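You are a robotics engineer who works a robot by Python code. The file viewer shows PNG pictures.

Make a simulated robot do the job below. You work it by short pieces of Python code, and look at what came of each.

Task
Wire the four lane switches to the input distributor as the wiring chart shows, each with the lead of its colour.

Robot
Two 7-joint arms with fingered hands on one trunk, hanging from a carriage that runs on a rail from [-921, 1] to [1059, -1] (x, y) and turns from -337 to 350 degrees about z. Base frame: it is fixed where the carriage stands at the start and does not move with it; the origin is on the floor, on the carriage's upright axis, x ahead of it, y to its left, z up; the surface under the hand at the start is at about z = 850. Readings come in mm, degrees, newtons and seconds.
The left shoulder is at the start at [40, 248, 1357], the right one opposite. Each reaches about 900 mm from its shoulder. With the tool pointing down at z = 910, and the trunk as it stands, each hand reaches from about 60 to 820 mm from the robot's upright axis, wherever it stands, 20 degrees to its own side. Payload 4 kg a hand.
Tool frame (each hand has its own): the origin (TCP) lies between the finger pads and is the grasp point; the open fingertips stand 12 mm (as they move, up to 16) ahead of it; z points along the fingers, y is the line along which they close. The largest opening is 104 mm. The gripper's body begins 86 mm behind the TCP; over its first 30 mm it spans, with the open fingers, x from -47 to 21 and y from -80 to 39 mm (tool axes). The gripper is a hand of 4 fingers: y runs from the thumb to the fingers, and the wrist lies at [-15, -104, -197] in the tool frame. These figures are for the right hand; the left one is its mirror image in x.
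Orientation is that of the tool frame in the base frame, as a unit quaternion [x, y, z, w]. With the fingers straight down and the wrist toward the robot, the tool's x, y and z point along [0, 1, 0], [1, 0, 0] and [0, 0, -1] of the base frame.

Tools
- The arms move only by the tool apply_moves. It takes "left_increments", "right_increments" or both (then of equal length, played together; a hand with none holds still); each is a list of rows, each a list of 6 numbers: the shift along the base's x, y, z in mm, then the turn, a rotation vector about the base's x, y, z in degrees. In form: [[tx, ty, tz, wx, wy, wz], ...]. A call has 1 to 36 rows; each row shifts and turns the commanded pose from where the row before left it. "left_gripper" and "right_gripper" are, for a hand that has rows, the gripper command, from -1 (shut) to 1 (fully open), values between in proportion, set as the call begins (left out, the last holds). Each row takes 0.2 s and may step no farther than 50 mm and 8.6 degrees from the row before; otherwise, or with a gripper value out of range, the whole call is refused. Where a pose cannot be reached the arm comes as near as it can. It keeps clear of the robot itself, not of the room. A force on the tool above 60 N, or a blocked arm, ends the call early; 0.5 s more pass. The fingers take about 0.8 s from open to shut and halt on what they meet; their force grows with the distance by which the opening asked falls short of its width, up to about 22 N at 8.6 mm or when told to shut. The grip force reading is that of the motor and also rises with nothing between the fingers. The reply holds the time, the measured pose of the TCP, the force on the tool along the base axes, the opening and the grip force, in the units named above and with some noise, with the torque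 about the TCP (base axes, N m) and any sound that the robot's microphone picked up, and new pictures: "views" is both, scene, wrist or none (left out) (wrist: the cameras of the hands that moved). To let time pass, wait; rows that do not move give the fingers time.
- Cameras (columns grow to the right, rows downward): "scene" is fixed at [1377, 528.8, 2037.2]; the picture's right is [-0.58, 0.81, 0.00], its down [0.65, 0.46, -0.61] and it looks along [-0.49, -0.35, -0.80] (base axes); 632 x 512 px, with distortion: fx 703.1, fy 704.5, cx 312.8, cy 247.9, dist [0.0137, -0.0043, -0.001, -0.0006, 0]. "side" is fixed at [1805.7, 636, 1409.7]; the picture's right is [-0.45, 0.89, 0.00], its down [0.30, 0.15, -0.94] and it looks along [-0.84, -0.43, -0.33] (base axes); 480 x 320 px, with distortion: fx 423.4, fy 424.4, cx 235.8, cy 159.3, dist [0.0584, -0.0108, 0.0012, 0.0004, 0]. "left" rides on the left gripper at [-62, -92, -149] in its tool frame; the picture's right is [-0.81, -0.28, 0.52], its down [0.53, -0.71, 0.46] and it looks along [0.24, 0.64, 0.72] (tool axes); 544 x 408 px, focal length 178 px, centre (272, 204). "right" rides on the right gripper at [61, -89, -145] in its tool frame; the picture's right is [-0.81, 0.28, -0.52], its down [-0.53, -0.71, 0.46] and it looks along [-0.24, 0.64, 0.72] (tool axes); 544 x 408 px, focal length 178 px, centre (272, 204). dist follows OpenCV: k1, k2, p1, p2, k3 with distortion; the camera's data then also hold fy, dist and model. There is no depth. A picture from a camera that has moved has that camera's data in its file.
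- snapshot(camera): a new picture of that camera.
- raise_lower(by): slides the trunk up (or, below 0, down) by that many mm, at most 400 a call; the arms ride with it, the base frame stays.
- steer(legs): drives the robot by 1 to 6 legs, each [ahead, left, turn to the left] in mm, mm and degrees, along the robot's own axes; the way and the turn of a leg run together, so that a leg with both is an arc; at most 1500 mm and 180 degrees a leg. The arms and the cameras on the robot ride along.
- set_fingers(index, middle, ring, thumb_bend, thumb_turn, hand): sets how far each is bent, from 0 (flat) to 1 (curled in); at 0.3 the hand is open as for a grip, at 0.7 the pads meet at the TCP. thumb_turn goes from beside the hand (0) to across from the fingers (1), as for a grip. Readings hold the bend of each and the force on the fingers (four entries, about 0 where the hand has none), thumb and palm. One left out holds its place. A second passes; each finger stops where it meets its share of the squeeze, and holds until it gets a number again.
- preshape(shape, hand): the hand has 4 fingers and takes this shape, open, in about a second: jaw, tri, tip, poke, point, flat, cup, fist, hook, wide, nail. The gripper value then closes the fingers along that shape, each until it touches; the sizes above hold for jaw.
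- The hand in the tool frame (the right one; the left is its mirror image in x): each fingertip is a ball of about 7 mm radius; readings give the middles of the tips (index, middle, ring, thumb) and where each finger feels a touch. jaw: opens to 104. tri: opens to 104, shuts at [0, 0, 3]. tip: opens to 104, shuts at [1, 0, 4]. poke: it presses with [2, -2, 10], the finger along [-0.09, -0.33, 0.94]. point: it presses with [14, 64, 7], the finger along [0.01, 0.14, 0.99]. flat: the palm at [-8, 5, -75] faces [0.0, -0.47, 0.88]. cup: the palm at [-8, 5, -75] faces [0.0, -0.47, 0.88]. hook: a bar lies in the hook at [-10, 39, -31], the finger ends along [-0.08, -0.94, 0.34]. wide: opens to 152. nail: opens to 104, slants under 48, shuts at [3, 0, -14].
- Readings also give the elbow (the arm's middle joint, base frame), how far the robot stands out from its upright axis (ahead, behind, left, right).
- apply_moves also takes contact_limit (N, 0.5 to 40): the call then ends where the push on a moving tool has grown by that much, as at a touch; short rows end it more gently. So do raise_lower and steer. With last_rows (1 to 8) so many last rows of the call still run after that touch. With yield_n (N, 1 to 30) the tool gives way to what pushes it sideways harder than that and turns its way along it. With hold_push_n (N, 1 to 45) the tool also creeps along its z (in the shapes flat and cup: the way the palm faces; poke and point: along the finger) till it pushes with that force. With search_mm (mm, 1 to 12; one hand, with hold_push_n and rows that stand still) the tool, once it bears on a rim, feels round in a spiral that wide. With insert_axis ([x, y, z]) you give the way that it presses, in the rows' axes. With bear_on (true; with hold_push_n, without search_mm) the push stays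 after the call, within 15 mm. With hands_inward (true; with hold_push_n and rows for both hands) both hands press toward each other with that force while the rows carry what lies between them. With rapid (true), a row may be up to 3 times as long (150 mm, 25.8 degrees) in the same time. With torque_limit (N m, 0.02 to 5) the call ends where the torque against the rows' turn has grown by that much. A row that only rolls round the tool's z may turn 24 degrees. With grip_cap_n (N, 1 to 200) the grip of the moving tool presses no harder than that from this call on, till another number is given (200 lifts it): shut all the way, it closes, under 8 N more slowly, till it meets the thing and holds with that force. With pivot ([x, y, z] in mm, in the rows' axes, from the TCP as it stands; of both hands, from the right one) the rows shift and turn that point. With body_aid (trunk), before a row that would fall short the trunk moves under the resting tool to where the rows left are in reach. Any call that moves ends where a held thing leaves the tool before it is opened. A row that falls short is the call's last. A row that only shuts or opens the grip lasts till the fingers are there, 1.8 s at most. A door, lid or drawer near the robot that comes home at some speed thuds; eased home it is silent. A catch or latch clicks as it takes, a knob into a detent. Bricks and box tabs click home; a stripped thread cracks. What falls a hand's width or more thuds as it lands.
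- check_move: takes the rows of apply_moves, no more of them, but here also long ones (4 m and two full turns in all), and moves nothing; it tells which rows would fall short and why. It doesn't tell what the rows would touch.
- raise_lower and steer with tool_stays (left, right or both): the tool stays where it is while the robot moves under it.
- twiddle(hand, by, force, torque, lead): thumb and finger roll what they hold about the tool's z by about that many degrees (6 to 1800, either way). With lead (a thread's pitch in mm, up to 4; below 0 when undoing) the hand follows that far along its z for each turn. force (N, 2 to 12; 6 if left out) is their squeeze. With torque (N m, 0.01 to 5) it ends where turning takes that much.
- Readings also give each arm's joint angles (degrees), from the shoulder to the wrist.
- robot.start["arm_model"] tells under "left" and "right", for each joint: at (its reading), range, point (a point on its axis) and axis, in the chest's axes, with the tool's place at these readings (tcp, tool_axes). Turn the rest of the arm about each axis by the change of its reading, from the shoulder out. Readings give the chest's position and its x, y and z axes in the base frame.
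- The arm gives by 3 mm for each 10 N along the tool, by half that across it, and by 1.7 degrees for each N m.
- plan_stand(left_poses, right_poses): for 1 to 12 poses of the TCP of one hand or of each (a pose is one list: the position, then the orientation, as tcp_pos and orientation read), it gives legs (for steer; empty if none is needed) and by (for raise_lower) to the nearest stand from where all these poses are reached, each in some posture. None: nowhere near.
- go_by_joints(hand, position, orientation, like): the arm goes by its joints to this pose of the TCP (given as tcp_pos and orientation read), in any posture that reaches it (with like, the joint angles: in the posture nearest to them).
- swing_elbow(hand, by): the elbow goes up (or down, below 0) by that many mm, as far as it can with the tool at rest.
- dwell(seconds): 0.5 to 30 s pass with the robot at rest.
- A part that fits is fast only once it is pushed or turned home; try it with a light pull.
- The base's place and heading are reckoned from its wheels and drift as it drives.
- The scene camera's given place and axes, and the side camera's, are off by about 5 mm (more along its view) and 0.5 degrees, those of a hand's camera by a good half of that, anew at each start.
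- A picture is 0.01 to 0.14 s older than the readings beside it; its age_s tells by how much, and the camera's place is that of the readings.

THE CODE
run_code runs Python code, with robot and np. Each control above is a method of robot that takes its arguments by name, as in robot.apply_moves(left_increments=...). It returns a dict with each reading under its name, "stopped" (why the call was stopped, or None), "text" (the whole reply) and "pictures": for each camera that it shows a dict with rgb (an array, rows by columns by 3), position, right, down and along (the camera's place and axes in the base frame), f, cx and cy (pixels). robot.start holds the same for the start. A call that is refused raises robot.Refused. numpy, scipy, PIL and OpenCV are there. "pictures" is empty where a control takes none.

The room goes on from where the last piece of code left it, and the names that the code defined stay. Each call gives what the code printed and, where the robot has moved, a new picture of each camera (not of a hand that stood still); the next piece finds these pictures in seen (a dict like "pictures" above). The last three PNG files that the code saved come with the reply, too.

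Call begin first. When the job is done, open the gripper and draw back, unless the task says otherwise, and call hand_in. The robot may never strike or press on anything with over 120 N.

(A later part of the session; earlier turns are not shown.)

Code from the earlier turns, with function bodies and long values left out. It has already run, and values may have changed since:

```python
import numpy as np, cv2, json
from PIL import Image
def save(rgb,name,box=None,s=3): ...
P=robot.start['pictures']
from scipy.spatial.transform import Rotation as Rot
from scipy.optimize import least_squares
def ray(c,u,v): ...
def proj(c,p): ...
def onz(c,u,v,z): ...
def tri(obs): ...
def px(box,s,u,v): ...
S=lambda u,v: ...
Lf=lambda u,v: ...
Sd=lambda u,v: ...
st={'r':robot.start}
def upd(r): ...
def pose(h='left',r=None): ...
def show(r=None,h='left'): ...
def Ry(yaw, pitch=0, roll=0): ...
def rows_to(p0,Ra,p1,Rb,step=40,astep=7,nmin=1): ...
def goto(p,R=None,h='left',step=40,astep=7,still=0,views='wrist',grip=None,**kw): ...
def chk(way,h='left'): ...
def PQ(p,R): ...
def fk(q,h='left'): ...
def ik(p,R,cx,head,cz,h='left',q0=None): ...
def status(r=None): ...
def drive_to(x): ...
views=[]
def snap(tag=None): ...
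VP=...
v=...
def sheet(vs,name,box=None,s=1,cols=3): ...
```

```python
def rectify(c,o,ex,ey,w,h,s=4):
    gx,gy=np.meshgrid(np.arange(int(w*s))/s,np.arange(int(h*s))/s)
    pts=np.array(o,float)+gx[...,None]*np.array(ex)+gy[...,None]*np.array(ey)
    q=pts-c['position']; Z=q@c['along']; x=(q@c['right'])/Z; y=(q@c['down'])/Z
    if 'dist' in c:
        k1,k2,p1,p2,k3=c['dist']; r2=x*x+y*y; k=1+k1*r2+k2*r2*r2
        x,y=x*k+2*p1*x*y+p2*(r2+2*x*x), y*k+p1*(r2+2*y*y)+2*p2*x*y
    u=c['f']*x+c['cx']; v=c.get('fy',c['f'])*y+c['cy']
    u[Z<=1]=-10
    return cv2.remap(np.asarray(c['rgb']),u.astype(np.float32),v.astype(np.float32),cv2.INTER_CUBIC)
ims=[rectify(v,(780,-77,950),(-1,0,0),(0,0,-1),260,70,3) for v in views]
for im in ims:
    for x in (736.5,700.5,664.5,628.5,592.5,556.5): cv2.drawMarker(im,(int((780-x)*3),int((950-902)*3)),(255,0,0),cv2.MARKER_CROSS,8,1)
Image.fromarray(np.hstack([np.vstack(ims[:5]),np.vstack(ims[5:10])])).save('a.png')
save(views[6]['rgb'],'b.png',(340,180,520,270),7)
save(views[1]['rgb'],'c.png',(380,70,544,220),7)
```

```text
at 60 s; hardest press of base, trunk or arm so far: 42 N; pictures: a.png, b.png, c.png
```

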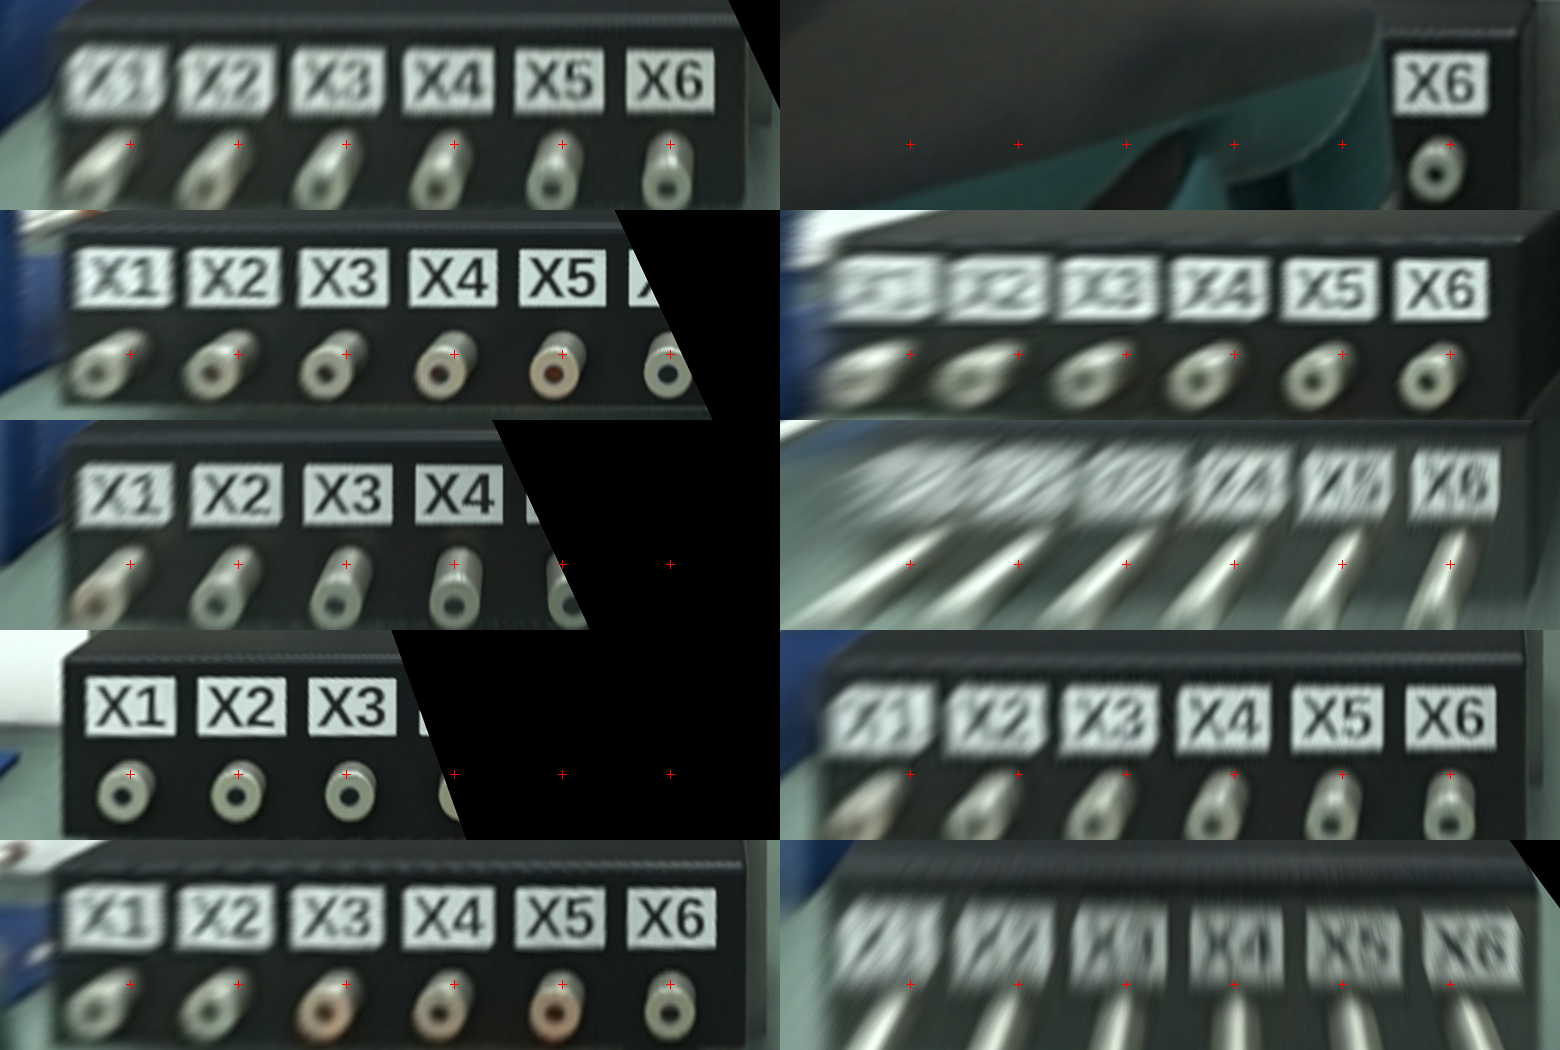

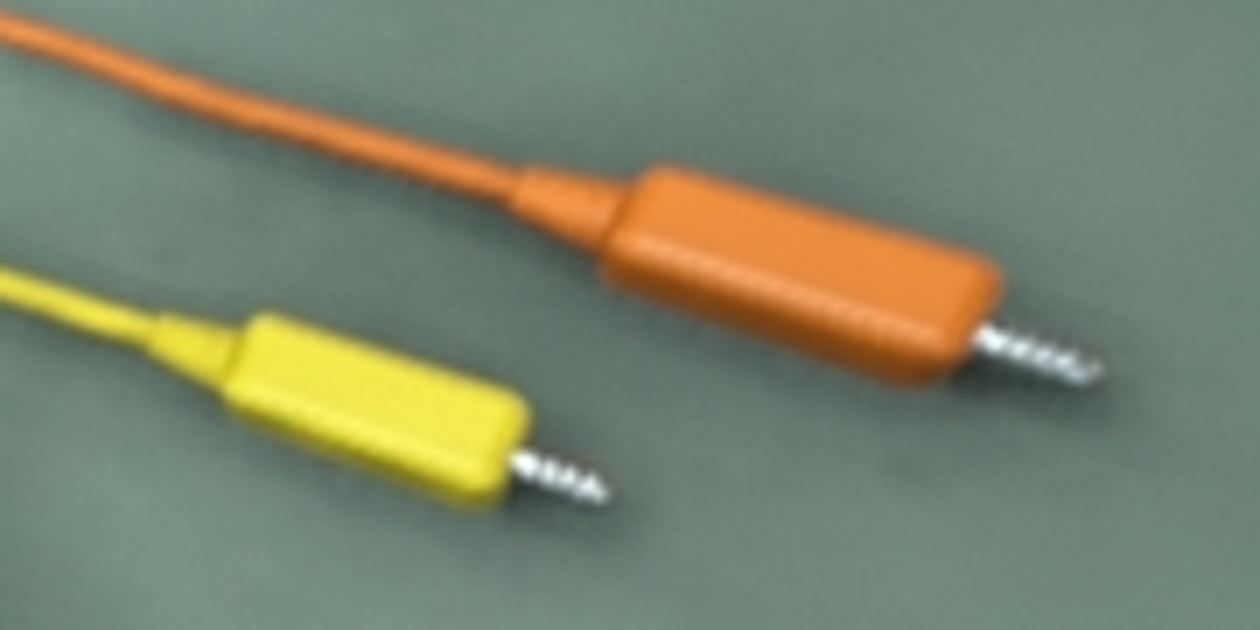

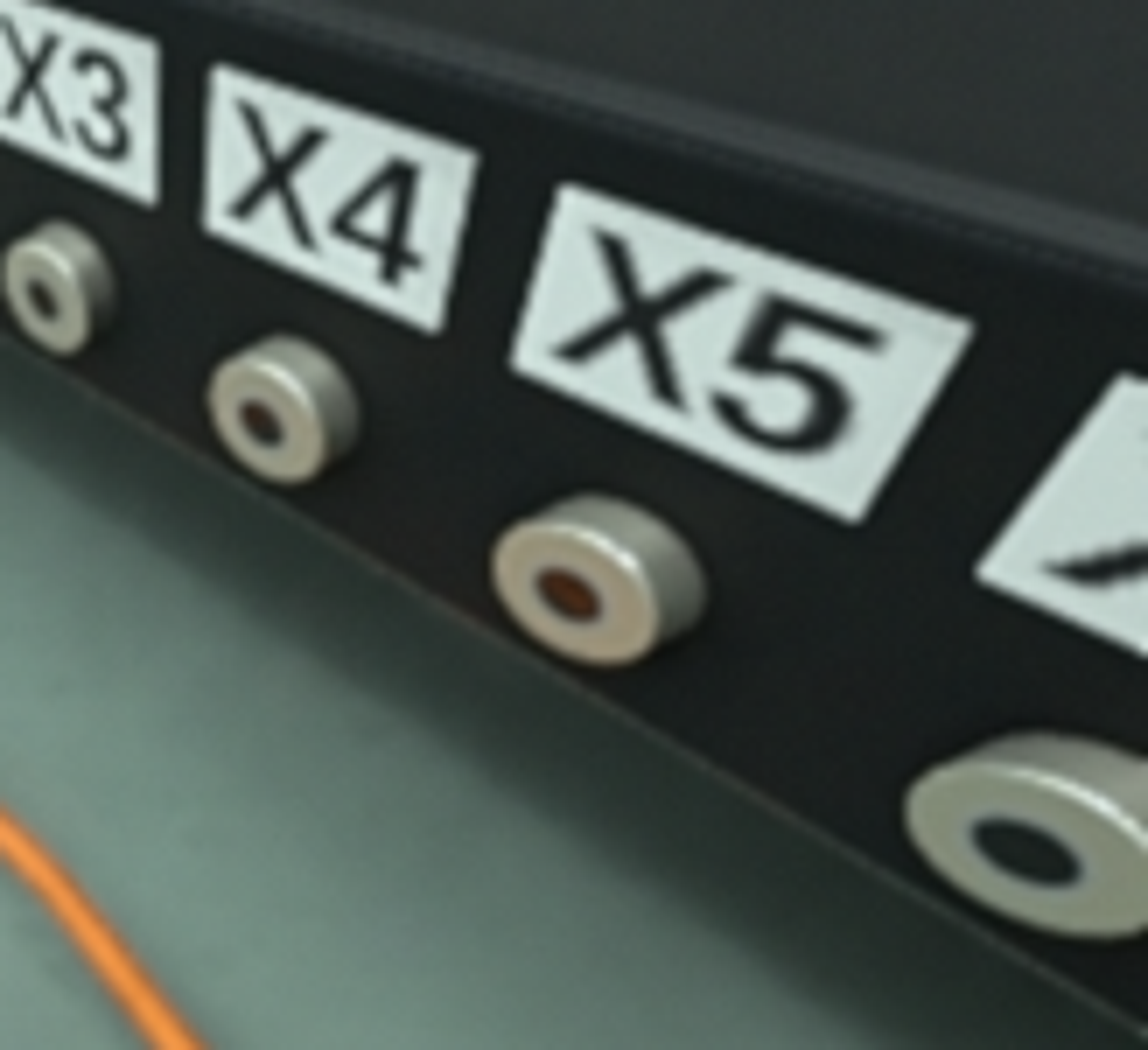

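```python
H0={0:{3:(321,189),4:(436,188),5:(552,188),6:(667,188)},1:{1:(97,164),2:(211,163),3:(325,163),4:(440,163),5:(554,163),6:(668,163)},
2:{2:(217,186),3:(336,186),4:(454,186)},3:{1:(122,166),2:(236,166),3:(349,166)},4:{1:(96,174),2:(211,173),3:(325,173),4:(440,173),5:(555,173),6:(670,173)},
5:{6:(655,174)},6:{4:(417,171),5:(533,172),6:(648,172)},8:{4:(432,195),5:(551,195),6:(669,195)}}
obs=[]
ims=[rectify(v,(780,-77,950),(-1,0,0),(0,0,-1),260,80,3) for v in views]
def back(v,x,y): return proj(v,np.array([780-x/3,-77,950-y/3]))
for i,d in H0.items():
    g=cv2.cvtColor(ims[i],cv2.COLOR_RGB2GRAY).astype(float)
    for k,(x,y) in d.items():
        for it in range(4):
            yy,xx=np.mgrid[:g.shape[0],:g.shape[1]]; m=(xx-x)**2+(yy-y)**2<13**2
            w=np.clip(np.percentile(g[m],60)-g,0,None)*m; x,y=(w*xx).sum()/w.sum(),(w*yy).sum()/w.sum()
        obs.append((i,'X%d'%k,back(views[i],x,y)))
# labels by template from the sharpest views
src={1:3,2:3,3:3,4:1,5:1,6:5}; lc={1:(131,77),2:(241,77),3:(352,77),4:(453,68),5:(562,68),6:(661,84)}
for k in range(1,7):
    x,y=lc[k]; T=cv2.cvtColor(ims[src[k]],cv2.COLOR_RGB2GRAY)[y-38:y+39,x-50:x+51]
    for i in range(10):
        if i in (7,9) and k<5: continue
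        g=cv2.cvtColor(ims[i],cv2.COLOR_RGB2GRAY); x0,y0=max(0,x-75),max(0,y-65)
        M=cv2.matchTemplate(g[y0:y+70,x0:x+76],T,cv2.TM_CCOEFF_NORMED); _,mx,_,loc=cv2.minMaxLoc(M)
        if mx>0.8: obs.append((i,'lab%d'%k,back(views[i],x0+loc[0]+50,y0+loc[1]+38)))
# chart plane patches
o=np.array([1047,-322,1111.]); ex=np.array([629.1-1046.9,9,0.]); ex/=np.linalg.norm(ex); ey=np.array([1.5,149,-261.]); ey/=np.linalg.norm(ey)
cim=[rectify(v,o,ex,ey,420,300,2) for v in views]
Image.fromarray(np.vstack([np.hstack(cim[:5]),np.hstack(cim[5:])])).resize((2100,600)).save('a.png')
print(len(obs))
```

```text
65
at 60 s; hardest press of base, trunk or arm so far: 42 N; pictures: none, as the robot has not moved
```

View /workdir/runs/start0/a.png

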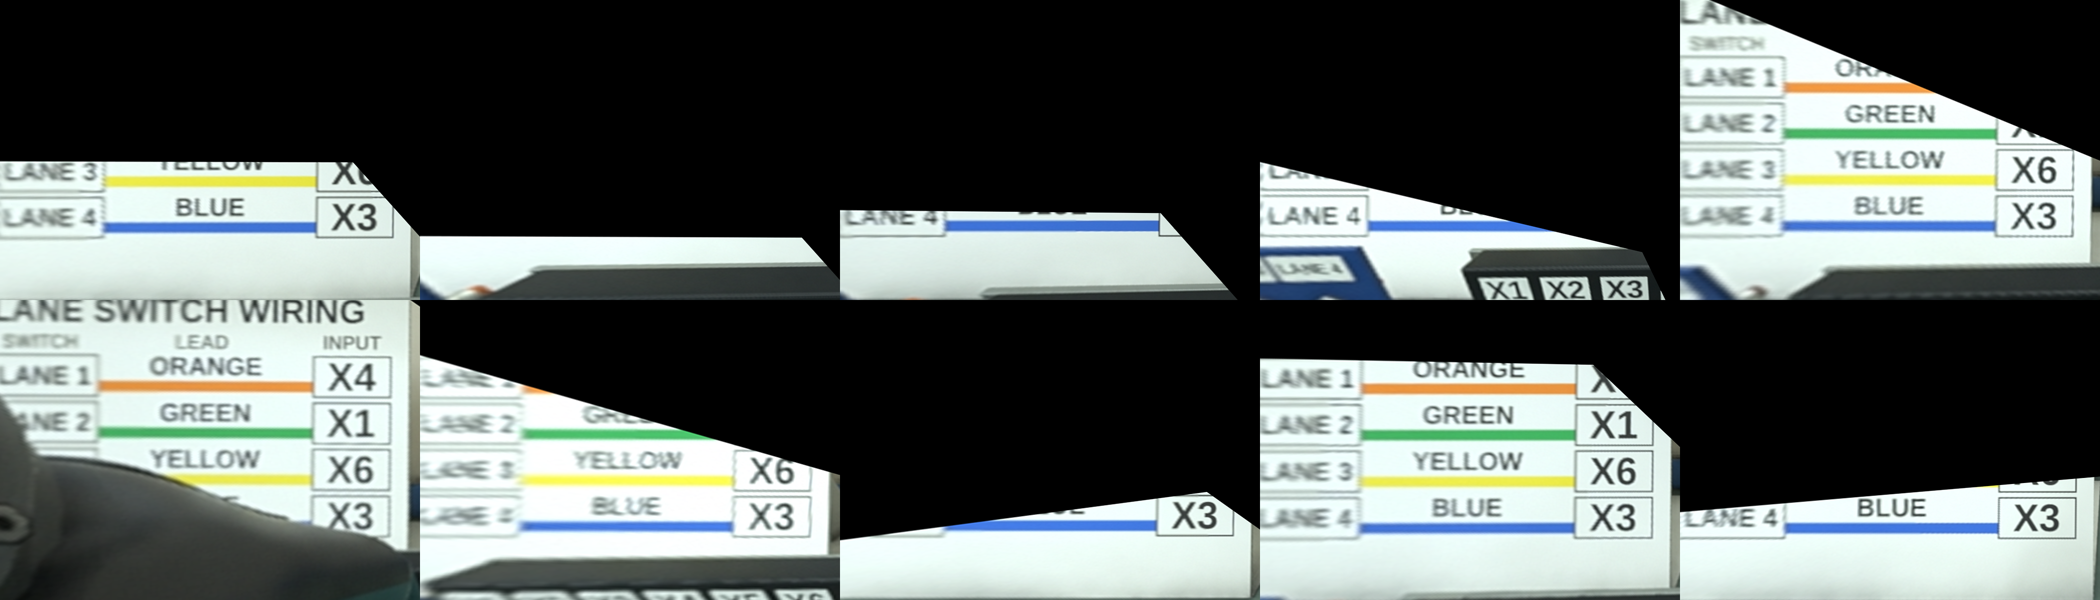

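```python
cg=[cv2.cvtColor(c,cv2.COLOR_RGB2GRAY) for c in cim]
for n,(x,y,w,h) in dict(cX3=(706,436,56,32),cX6=(706,342,56,32),cX1=(706,250,56,32),cB=(414,414,74,22),cG=(416,230,95,22),cY=(416,322,115,22),cbl=(206,452,30,18),cbr=(630,452,30,18),cgl=(206,268,30,18)).items():
    T=cg[8][y-h:y+h+1,x-w:x+w+1]
    for i in range(10):
        x0,y0=x-w-25,y-h-20
        sub=cg[i][y0:y+h+21,x0:x+w+26]
        M=cv2.matchTemplate(sub,T,cv2.TM_CCOEFF_NORMED); _,mx,_,loc=cv2.minMaxLoc(M)
        if mx>0.85: obs.append((i,n,proj(views[i],o+ex*(x0+loc[0]+w)/2+ey*(y0+loc[1]+h)/2)))
names=sorted({n for _,n,_ in obs if sum(m==n for _,m,_ in obs)>=2}); obs=[q for q in obs if q[1] in names]
def corr(v,m,dv=None):
    A=np.stack([v['right'],v['down'],v['along']],1); c=dict(v)
    pos=v['position']+A@m[:3]; A=A@Rot.from_rotvec(np.radians(m[3:6])).as_matrix()
    if dv is not None: pos=pos+dv[:3]; A=Rot.from_rotvec(np.radians(dv[3:])).as_matrix()@A
    c['position']=pos;c['right'],c['down'],c['along']=A.T; return c
def pj(c,p):
    q=p-c['position']; z=q@c['along']; return np.array([c['f']*(q@c['right'])/z+c['cx'],c['f']*(q@c['down'])/z+c['cy']])
X0=np.array([tri([(views[i],*uv) for i,m,uv in obs if m==n])[0] for n in names])
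def fit(free):
    N=len(views)
    def f(x):
        m=x[:6]; X=x[6:6+X0.size].reshape(-1,3); D=x[6+X0.size:].reshape(-1,6) if free else [None]*N
        cs=[corr(v,m,d) for v,d in zip(views,D)]
        e=np.concatenate([(pj(cs[i],X[names.index(n)])-uv)/0.3 for i,n,uv in obs])
        return np.r_[e,m[:3]/3,m[3:]/0.4,(np.array(D)/[1,1,1,.2,.2,.2]).ravel() if free else []]
    s=least_squares(f,np.r_[np.zeros(6),X0.ravel(),np.zeros(6*N if free else 0)],loss='soft_l1')
    print('mount',np.round(s.x[:6],2).tolist(),'rms px',np.sqrt(np.mean(s.fun[:2*len(obs)]**2))*0.3)
    X=s.x[6:6+X0.size].reshape(-1,3)
    for n,x in zip(names,X):
        if n[0] in 'Xl': print(n,x)
    if free: print(np.round(s.x[6+X0.size:].reshape(-1,6),2).tolist())
    return s
s1=fit(False); s2=fit(True)
```

```text
mount [-0.37, 1.92, 8.16, 0.07, 0.33, -0.07] rms px 0.6964998322766149
X1 [738.3 -69.3 896.6]
X2 [702.3 -69.2 896.3]
X3 [666.4 -69.  896.6]
X4 [629.9 -68.1 898.6]
X5 [595.8 -70.  895.5]
X6 [559.7 -70.1 895.2]
lab1 [738.3 -73.1 921.7]
lab2 [702.6 -72.9 922. ]
lab3 [666.6 -73.  921.7]
lab4 [629.9 -72.  923.8]
lab5 [595.9 -74.2 920.7]
lab6 [559.7 -74.3 919.2]
mount [-0.91, 0.39, 5.68, 0.1, 0.06, -0.18] rms px 0.06742156165204571
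X1 [738.6 -68.9 899.6]
X2 [702.8 -69.1 899.5]
X3 [667.  -69.1 899.3]
X4 [631.2 -69.2 899. ]
X5 [595.3 -69.4 898.8]
X6 [559.4 -69.5 898.6]
lab1 [738.6 -72.9 924.9]
lab2 [702.9 -72.9 924.9]
lab3 [667.  -73.1 924.7]
lab4 [631.1 -73.1 924.6]
lab5 [595.3 -73.2 924.5]
lab6 [559.2 -73.3 923.9]
[[-0.54, -0.52, -0.41, 0.03, 0.05, -0.01], [-0.27, 0.5, -0.67, 0.04, 0.05, -0.03], [0.71, 0.27, -0.37, 0.03, -0.04, -0.03], [0.96, -0.67, 0.54, -0.03, 0.02, -0.02], [-0.56, 1.58, -0.14, -0.05, -0.03, -0.05], [0.06, -0.57, 0.29, 0.02, 0.03, 0.02], [-0.31, -0.14, 0.58, -0.06, -0.02, 0.07], [0.43, 0.64, -0.04, 0.06, 0.02, 0.16], [-0.27, -0.53, -0.34, -0.06, 0.03, -0.16], [0.06, 0.02, 0.63, -0.05, -0.1, 0.06]]
at 60 s; hardest press of base, trunk or arm so far: 42 N; pictures: none, as the robot has not moved
```

```python
MNT=s2.x[:6].copy(); D=s2.x[6+X0.size:].reshape(-1,6)
A0=np.stack([P['left'][k] for k in ('right','down','along')],1)
offs=np.array([v['R'].inv().apply(v['position']-v['p']) for v in views]); print(offs.mean(0),offs.std(0))
RC=Rot.from_matrix([v['R'].inv().as_matrix()@np.stack([v[k] for k in ('right','down','along')],1) for v in views])
print(np.round(RC.mean().as_matrix(),4).tolist(), np.round(np.degrees((RC*RC.mean().inv()).as_rotvec()),2).tolist())
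OFF=np.array([-61.6,-92.2,-148.6]); RCT=RC.mean()
def tcp_cam(v):
    R=Rot.from_matrix(np.stack([v[k] for k in ('right','down','along')],1))*RCT.inv()
    return v['position']-R.apply(OFF),R
cmd=views[0]['p'].copy()
for i,v in enumerate(views):
    if i: cmd=cmd+np.array(VP[i-1][0])-views[i-1]['p']
    t,R=tcp_cam(corr(v,np.zeros(6),D[i]))
    print(i,'read-true',v['p']-t,'cam-true',tcp_cam(v)[0]-t,'cmd-true',cmd-t)
```

```text
[ -61.2  -93.4 -148.2] [0.5 1.  1.1]
[[-0.81, 0.5332, 0.2439], [-0.2752, -0.713, 0.6448], [0.5178, 0.4552, 0.7244]] [[0.09, -0.08, 0.07], [0.0, -0.0, 0.04], [0.09, 0.04, -0.14], [0.04, -0.07, 0.04], [-0.0, -0.07, -0.0], [-0.15, 0.09, -0.07], [-0.05, 0.17, -0.02], [-0.13, -0.14, 0.09], [-0.07, 0.01, -0.05], [0.18, 0.06, 0.05]]
0 read-true [ 0.2 -0.1  0.9] cam-true [0.6 0.5 0.5] cmd-true [ 0.2 -0.1  0.9]
1 read-true [ 1.3 -1.  -0.9] cam-true [ 0.4 -0.6  0.7] cmd-true [1.1 0.6 2.1]
2 read-true [ 0.8 -0.4  0.5] cam-true [-0.8 -0.3  0.3] cmd-true [ 0.7  0.1 -0.3]
3 read-true [ 0.6 -0.4 -0.9] cam-true [-0.9  0.8 -0.5] cmd-true [ 2.9 -0.4  1.5]
4 read-true [ 1.3 -0.9 -0.5] cam-true [ 0.5 -1.4  0.1] cmd-true [ 2.8 -0.9  1. ]
5 read-true [-0.2 -1.5  1.9] cam-true [-0.   0.5 -0.2] cmd-true [ 2.8 -2.   0.9]
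6 read-true [-0.1 -0.4  0.2] cam-true [ 0.3  0.2 -0.6] cmd-true [1.9 0.8 1.4]
7 read-true [ 2.2 -0.2  0.3] cam-true [-0.1 -1.  -0. ] cmd-true [2.3 0.  0.4]
8 read-true [1.8 0.6 1.7] cam-true [0.4 1.  0.4] cmd-true [ 2.9 -0.8  0.7]
9 read-true [ 1.  -1.6 -0. ] cam-true [-0.3  0.1 -0.7] cmd-true [ 2.7 -0.6  0.9]
at 60 s; hardest press of base, trunk or arm so far: 42 N; pictures: none, as the robot has not moved
```

```python
OFF=offs.mean(0)
def meas(r=None):
    r=r or st['r']; return pose('left',r)
C={'p':cmd-np.array([1.9,0,0.5]),'R':pose()[1]}
def mv(p=None,R=None,step=30,astep=6,still=0,grip=None,views=None,nmin=1,**kw):
    p=C['p'] if p is None else np.array(p,float); R=C['R'] if R is None else R
    rows=rows_to(C['p'],C['R'],p,R,step,astep,nmin)+[[0]*6]*still
    while rows:
        part,rows=rows[:36],rows[36:]
        a={'left_increments':[[float(x) for x in q] for q in part]}
        if grip is not None: a['left_gripper']=float(grip)
        if views and not rows: a['views']=views
        r=upd(robot.apply_moves(**a,**kw))
        if r['stopped']:
            print('STOPPED',r['stopped']); C['p'],C['R']=pose(); return r
    C['p'],C['R']=p,R
    e=np.array(r['left_tcp_pos'])-p
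    if np.linalg.norm(e)>4: print('off by',e)
    if r['right_elbow'][1]<-290: print('RIGHT ELBOW',r['right_elbow'])
    return r
def look(tag=None):
    v=snap(tag); c=corr(v,MNT); c['raw']=v; c['pc'],c['Rc']=tcp_cam(v); c['cmd']=C['p'].copy(); return c
def top(c,cx,cy,z,half=50,s=6,grid=10):
    # top view: right=+x, up=+y
    im=rectify(c,(cx-half,cy+half,z),(1,0,0),(0,-1,0),2*half,2*half,s).copy()
    for x in np.arange(np.ceil((cx-half)/grid)*grid,cx+half,grid):
        for y in np.arange(np.ceil((cy-half)/grid)*grid,cy+half,grid):
            cv2.circle(im,(int(round((x-cx+half)*s)),int(round((cy+half-y)*s))),1,(0,0,0),-1)
        if x%20==0: cv2.putText(im,str(int(x)),(int((x-cx+half)*s)-12,12),0,0.4,(255,255,255),1)
    for y in np.arange(np.ceil((cy-half)/20)*20,cy+half,20): cv2.putText(im,str(int(y)),(0,int((cy+half-y)*s)+4),0,0.4,(255,255,255),1)
    return im
def tile(ims,name,cols=3):
    ims=list(ims)
    while len(ims)%cols: ims.append(np.zeros_like(ims[0]))
    Image.fromarray(np.vstack([np.hstack(ims[i:i+cols]) for i in range(0,len(ims),cols)])).save(name)
mv((560,20,930),Ry(-60))
L=[]
for p,R in [((480,-80,900),Ry(-90)),((470,-20,890),Ry(-90)),((440,-40,890),Ry(-120))]:
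    if not L: mv((480,-10,930),Ry(-90))
    mv(p,R); L.append(look()); print(L[-1]['p'],L[-1]['pc'],C['p'])
L+= [corr(views[5],MNT,D[5]),corr(views[6],MNT,D[6])]
tile([top(c,425,-15,856,45,6) for c in L],'a.png')
status()
```

```text
[480.5 -78.2 901.2] [478.2 -78.5 901.4] [480. -80. 900.]
[470.2 -19.8 890.4] [469.5 -19.6 889.2] [470. -20. 890.]
[440.9 -41.4 889. ] [439.5 -40.3 890. ] [440. -40. 890.]
base [137.3, -0.5, 5.0] chest [135.0, -0.2, 1352.7] out [806.0, 94.0, 401.0, 319.0] Relb [517.2, -226.5, 1290.0] Lelb [335.6, 351.9, 1103.8] q [35.5, 20.0, -72.5, 98.4, 70.8, -71.0, -60.5]
at 68 s; hardest press of base, trunk or arm so far: 42 N; pictures: scene, left, side, a.png
```

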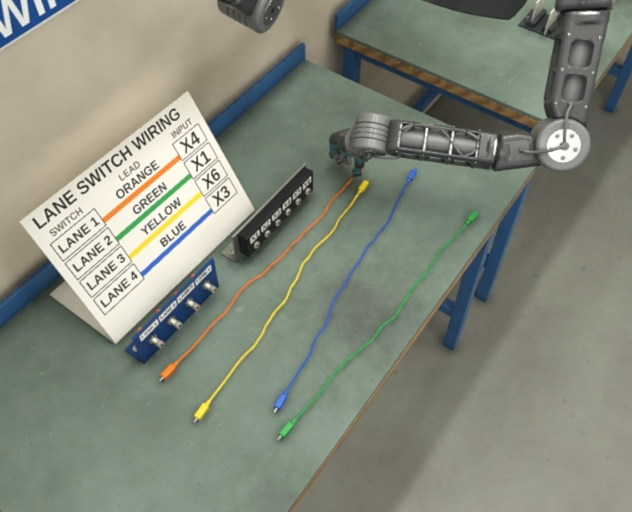

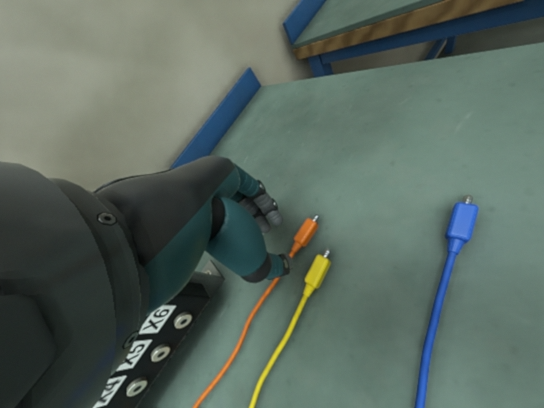

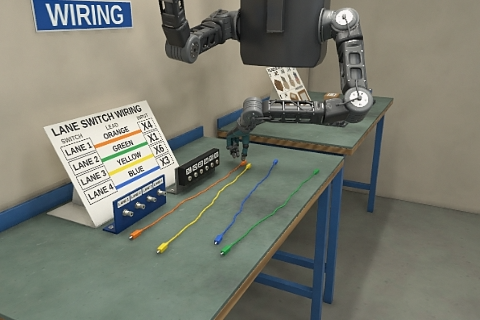

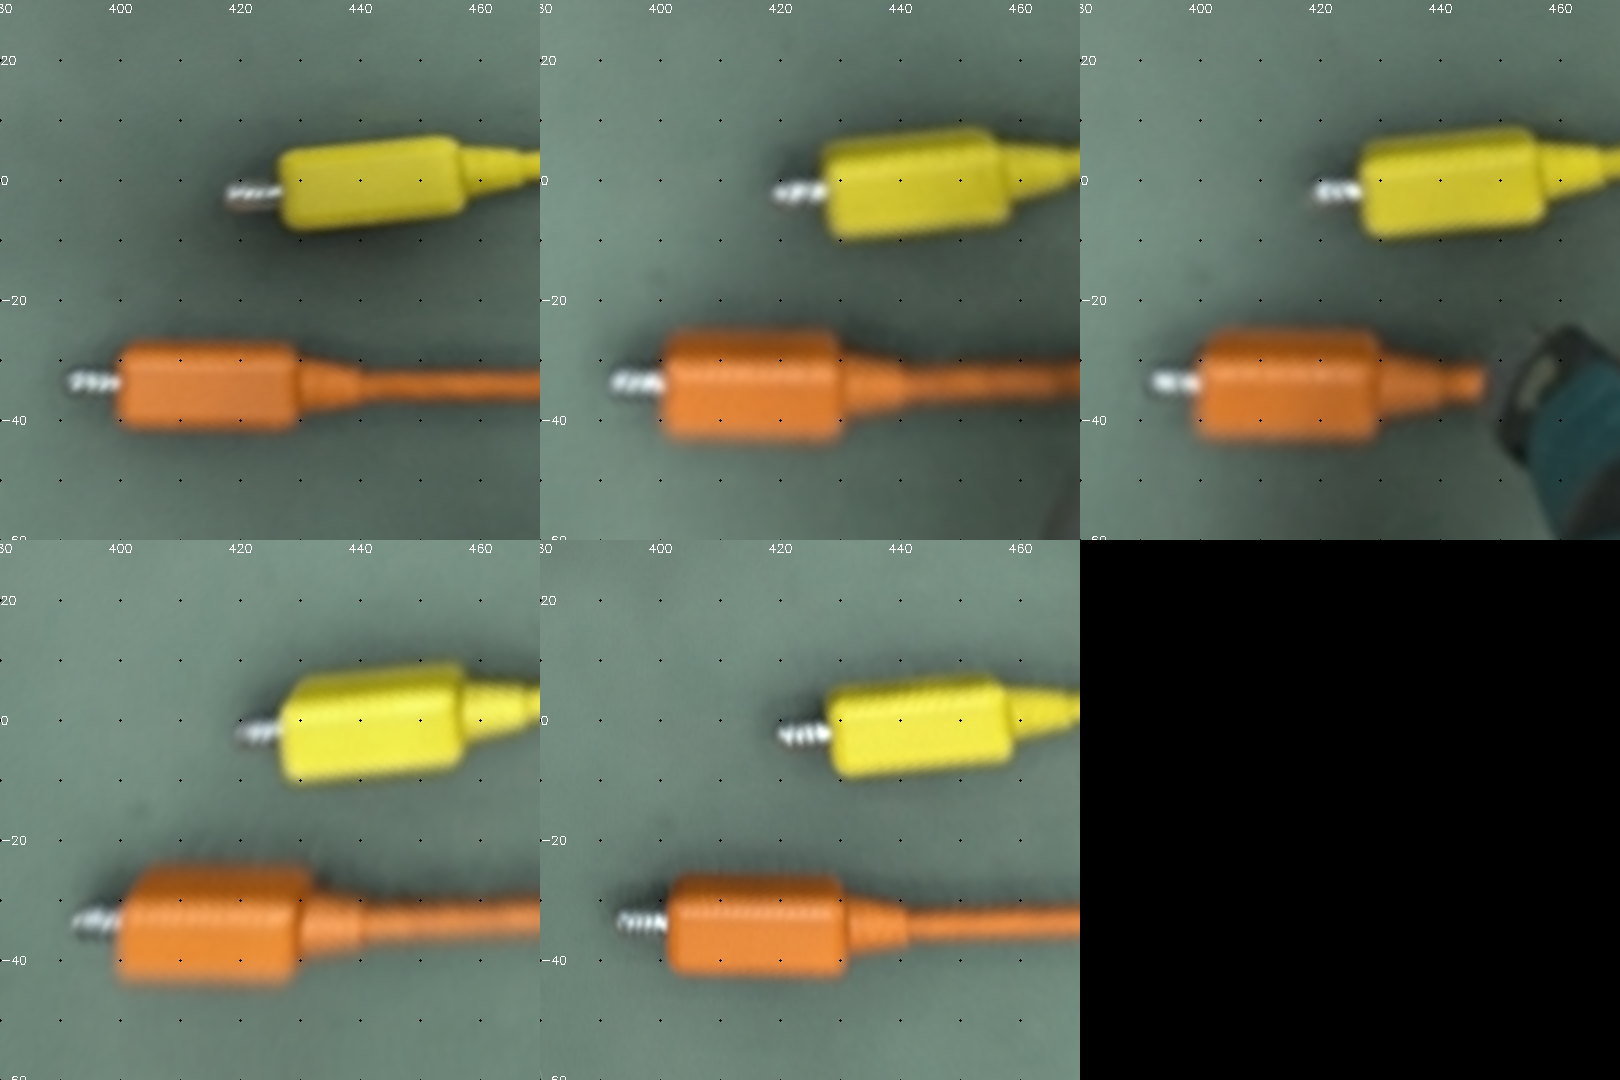

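```python
def crop(c,name=None,box=(222,180,342,300),s=7,marks=None):
    im=Image.fromarray(c['rgb']).crop(box); im=np.array(im.resize((im.width*s,im.height*s),Image.BICUBIC))
    for p in (marks if marks is not None else []):
        u,v=pj(c,np.array(p,float)); cv2.drawMarker(im,(int((u-box[0]+.5)*s),int((v-box[1]+.5)*s)),(255,0,255),cv2.MARKER_CROSS,9,1)
    if name: Image.fromarray(im).save(name)
    return im
def T(c): return (c['p']+c['pc'])/2,c['Rc']
def tipsw(c):
    p,R=T(c); return p+R.apply(c['tips'])
mv((418,-34,885),Ry(-90),grip=-0.56,still=3)
c1=look(); show(); print(c1['tips'].tolist())
r=mv((418,-34,868),step=5)
c2=look()
r=mv((418,-34,856),step=1.5,contact_limit=2.0); show(); print(r['left_finger forces'],r['left_fingertips'])
c3=look(); show(); print(c3['p'],c3['pc'])
tile([crop(c,marks=tipsw(c)[[0,1,3]],s=5) for c in (c1,c2,c3)],'a.png')
```

```text
t 70.8 stop None pos [418.4, -33.2, 886.4] q [1.0, 0.0, 0.002, -0.003] F [0.0, -0.1, -0.9] w 22.2 gf 0.0
[[-8.8, 18.0, 3.8], [9.5, 17.5, 4.3], [24.8, -7.4, -55.6], [0.1, -19.9, 3.1]]
STOPPED stopped in row 7 (left hand): the force on the tool changed by as much as was asked; the commanded pose now lies on the row's line, as far along as the tool got
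t 74.3 stop stopped in row 7 (left hand): the force on the tool changed by as much as was asked; the commanded pose now lies on the row's line, as far along as the tool got pos [418.1, -34.8, 862.5] q [1.0, 0.0, 0.0, -0.003] F [-0.2, 1.4, -0.4] w 22.2 gf 0.1
[0.0, 0.0, 0.0, 0.0, 0.7, 0.0] [[-8.8, 18.0, 3.8], [9.5, 17.5, 4.3], [24.8, -7.4, -55.6], [0.1, -19.9, 3.1]]
t 74.8 stop None pos [417.5, -32.9, 862.9] q [1.0, 0.0, 0.0, -0.003] F [1.0, -0.3, 0.4] w 22.2 gf 0.1
[417.5 -32.9 862.9] [417.  -33.1 863.5]
at 75 s; hardest press of base, trunk or arm so far: 42 N; pictures: scene, left, side, a.png
```

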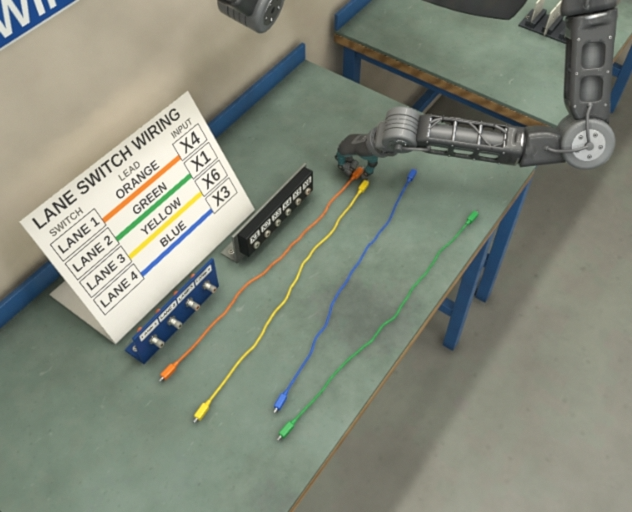

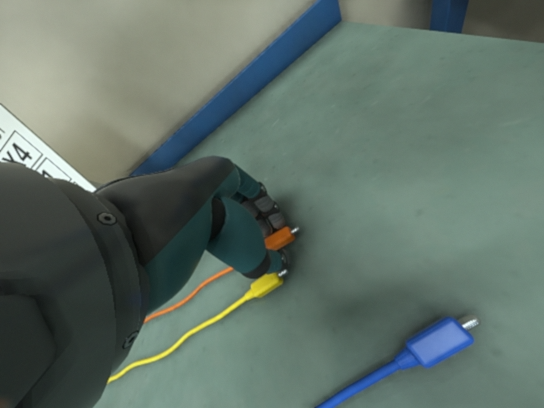

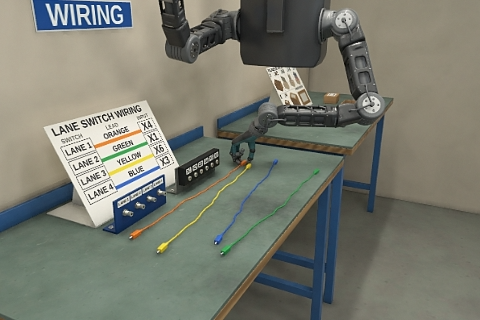

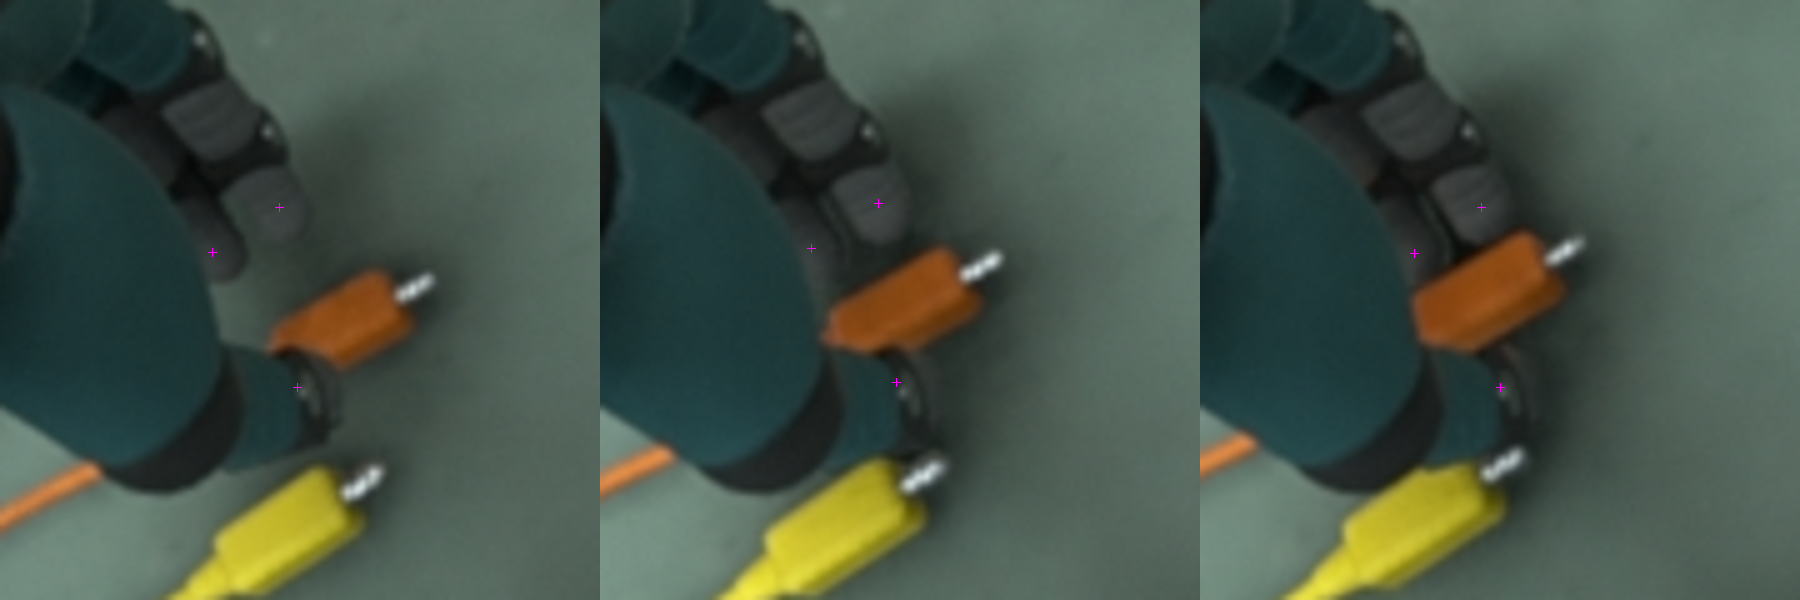

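```python
print(r['text'])
C['p']=np.array([418,-34,863.]);C['R']=Ry(-90)
r=mv((418,-34,864),grip=-0.63,still=3); show()
r=mv((418,-34,856),step=1.0,contact_limit=3.0); show(); print(r['text'])
c3=look(); print(c3['p'],c3['pc'])
tile([crop(c3,marks=tipsw(c3)[[0,1,3]],s=5),top(c3,425,-15,856,50,6)],'a.png',2)
```

```text
clock: 74.3
left_tcp_pos: [418.1, -34.8, 862.5]
left_orientation: [1.0, 0.0, 0.0, -0.003]
left_force: [-0.2, 1.4, -0.4]
left_torque: [0.03, -0.01, 0.0]
left_width: 22.2
left_grasp_force: 0.1
left_shape: tri
left_bend: [0.62, 0.62, 0.95, 0.62, 1.0]
left_finger forces: [0.0, 0.0, 0.0, 0.0, 0.7, 0.0]
left_fingertips: [[-8.8, 18.0, 3.8], [9.5, 17.5, 4.3], [24.8, -7.4, -55.6], [0.1, -19.9, 3.1]]
left_touch: [-, -, -, [-3.0, -22.8, 12.6]]
left_joint angles: [23.5, 26.6, -70.6, 108.5, 47.9, -58.2, -29.5]
left_elbow: [268.4, 380.1, 1079.0]
right_tcp_pos: [918.8, -106.7, 1609.1]
right_orientation: [0.527, 0.63, 0.419, 0.388]
right_force: [-0.1, 0.4, 0.1]
right_torque: [0.0, 0.01, -0.05]
right_width: 103.7
right_grasp_force: 0.1
right_shape: jaw
right_bend: [0.3, 0.3, 0.3, 0.3, 0.97]
right_finger forces: [0.0, 0.0, 0.1, 0.0, 0.0, 0.0]
right_fingertips: [[6.4, 58.3, 2.5], [-11.4, 59.2, 4.4], [-26.7, 59.2, -0.5], [0.1, -59.7, 1.9]]
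right_joint angles: [73.3, 3.2, -10.3, 79.1, 1.0, -45.2, 7.9]
right_elbow: [517.2, -226.5, 1290.0]
left joints allow a turn about the tool's z of: [190.0, -120.0]
trunk travel left (down, up): [-476.0, 287.0]
robot x, y, heading: [137.3, -0.5, 5.0]
stands out: [806.0, 94.0, 438.0, 319.0]
chest position: [135.0, -0.2, 1352.7]
chest axes: [[0.9959, 0.0901, 0.0], [-0.0901, 0.9959, 0.0], [0.0, 0.0, 1.0]]
hardest press of base, trunk or arm so far: 42 N
stops so far: 1
stopped in row 7 (left hand): the force on the tool changed by as much as was asked; the commanded pose now lies on the row's line, as far along as the tool got
t 76.5 stop None pos [419.2, -34.6, 863.8] q [1.0, 0.0, 0.001, -0.003] F [0.4, 0.1, 0.2] w 18.9 gf 0.0
STOPPED stopped in row 4 (left hand): the force on the tool changed by as much as was asked; the commanded pose now lies on the row's line, as far along as the tool got
t 77.8 stop stopped in row 4 (left hand): the force on the tool changed by as much as was asked; the commanded pose now lies on the row's line, as far along as the tool got pos [418.0, -34.0, 861.6] q [1.0, 0.0, 0.0, -0.003] F [-0.6, 0.1, 0.4] w 18.9 gf 0.1
clock: 77.8
left_tcp_pos: [418.0, -34.0, 861.6]
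left_orientation: [1.0, 0.0, 0.0, -0.003]
left_force: [-0.6, 0.1, 0.4]
left_torque: [-0.02, 0.01, 0.0]
left_width: 18.9
left_grasp_force: 0.1
left_shape: tri
left_bend: [0.63, 0.63, 0.95, 0.62, 1.0]
left_finger forces: [0.7, 0.0, 0.0, 0.0, 0.0, 0.0]
left_fingertips: [[-9.5, 15.9, 4.3], [8.4, 15.6, 4.2], [24.8, -7.3, -54.7], [-0.5, -17.3, 3.1]]
left_touch: [[-8.2, 17.0, 12.1], -, -, -]
left_joint angles: [23.5, 26.6, -70.6, 108.5, 48.0, -58.1, -29.6]
left_elbow: [271.1, 380.3, 1079.6]
right_tcp_pos: [918.8, -106.7, 1609.1]
right_orientation: [0.527, 0.63, 0.419, 0.388]
right_force: [0.2, -0.1, 0.5]
right_torque: [-0.01, 0.01, -0.03]
right_width: 103.7
right_grasp_force: 0.0
right_shape: jaw
right_bend: [0.3, 0.3, 0.3, 0.3, 0.97]
right_finger forces: [0.0, 0.1, 0.1, 0.0, 0.1, 0.0]
right_fingertips: [[6.4, 58.3, 2.5], [-11.4, 59.2, 4.4], [-26.7, 59.2, -0.5], [0.1, -59.7, 1.9]]
right_joint angles: [73.3, 3.2, -10.3, 79.1, 1.0, -45.2, 7.9]
right_elbow: [517.2, -226.5, 1290.0]
left joints allow a turn about the tool's z of: [190.0, -120.0]
trunk travel left (down, up): [-476.0, 287.0]
robot x, y, heading: [137.3, -0.5, 5.0]
stands out: [806.0, 94.0, 438.0, 319.0]
chest position: [135.0, -0.2, 1352.7]
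chest axes: [[0.9959, 0.0901, 0.0], [-0.0901, 0.9959, 0.0], [0.0, 0.0, 1.0]]
hardest press of base, trunk or arm so far: 42 N
stops so far: 1
stopped in row 4 (left hand): the force on the tool changed by as much as was asked; the commanded pose now lies on the row's line, as far along as the tool got
[420.  -32.8 862.4] [419.1 -34.8 861. ]
at 78 s; hardest press of base, trunk or arm so far: 42 N; pictures: scene, side, a.png
```

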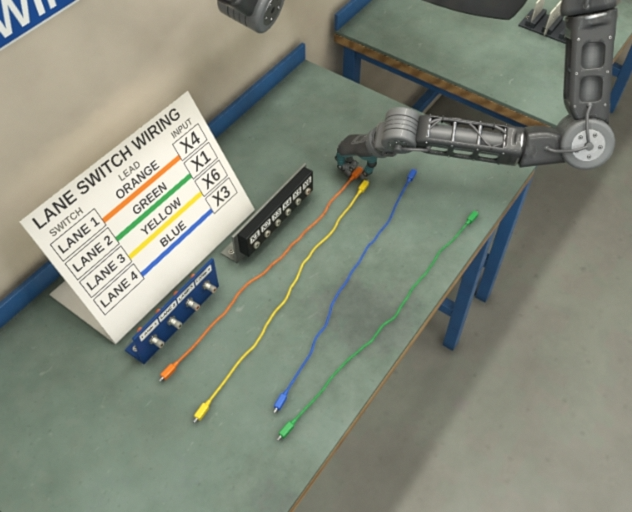

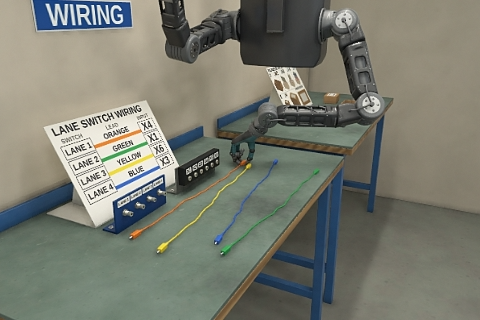

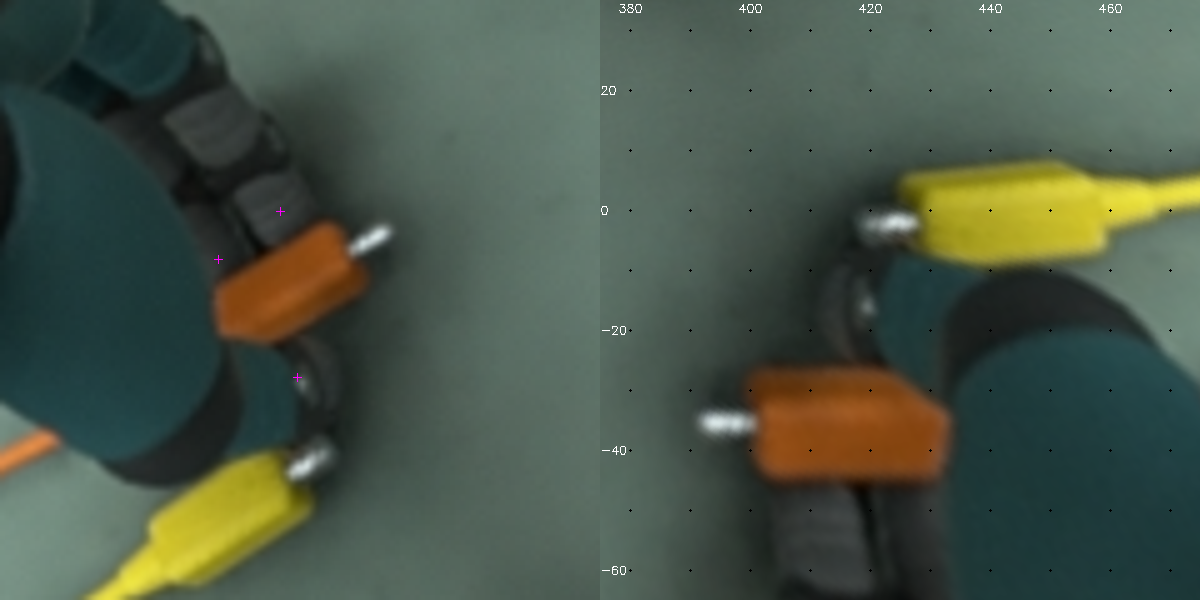

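```python
C['p']=np.array([418,-34,861.6]);C['R']=Ry(-90)
def fing(r=None):
    r=r or st['r']; print('ff',r['left_finger forces'],'tips',r['left_fingertips'],'touch',r.get('left_touch'),'sound',[l for l in r['text'].split('\n') if 'sound' in l or 'hear' in l])
r=mv((418,-34,862),grip=-1,still=5); show(); fing()
c1=look()
r=mv((418,-34,900),step=8); show(); fing()
c2=look()
def tview(c,y=0,s=8,x0=-45,x1=25,z0=-20,z1=30):
    # side view in the tool's x-z plane: pin to the right
    p,R=T(c); im=rectify(c,p+R.apply([x1,y,z0]),R.apply([-1,0,0]),R.apply([0,0,1]),x1-x0,z1-z0,s).copy()
    for x in np.arange(-40,x1,10):
        for z in np.arange(-10,z1,5): cv2.circle(im,(int((x1-x)*s),int((z-z0)*s)),1 if (x or z) else 3,(255,0,255),-1)
    return im
tile([crop(c,marks=tipsw(c)[[0,1,3]],s=5) for c in (c1,c2)],'a.png',2)
tile([tview(c) for c in (c1,c2)],'b.png',2)
```

```text
t 80.0 stop None pos [420.3, -32.8, 862.6] q [1.0, 0.0, 0.001, -0.003] F [0.5, 0.4, 0.6] w 6.4 gf 22.0
ff [10.2, 10.9, 0.0, 0.0, 21.3, 0.0] tips [[-10.4, 9.1, 3.6], [6.5, 10.7, 4.5], [25.6, -7.1, -62.6], [0.0, -12.3, 2.8]] touch [[-8.0, 6.2, 4.9], [7.0, 5.7, 3.9], None, [0.4, -7.0, 2.2]] sound []
t 81.9 stop None pos [419.2, -34.1, 899.9] q [1.0, 0.0, 0.002, -0.003] F [-0.3, -0.5, -0.7] w 6.4 gf 22.6
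ff [10.9, 10.5, 0.1, 0.0, 21.5, 0.1] tips [[-8.3, 11.0, 4.4], [8.9, 10.8, 3.6], [24.3, -5.1, -65.1], [0.2, -11.9, 3.5]] touch [[-9.3, 6.3, 3.9], [8.3, 6.4, 3.6], None, [0.1, -7.2, 2.8]] sound []
at 82 s; hardest press of base, trunk or arm so far: 42 N; pictures: scene, left, side, a.png, b.png
```

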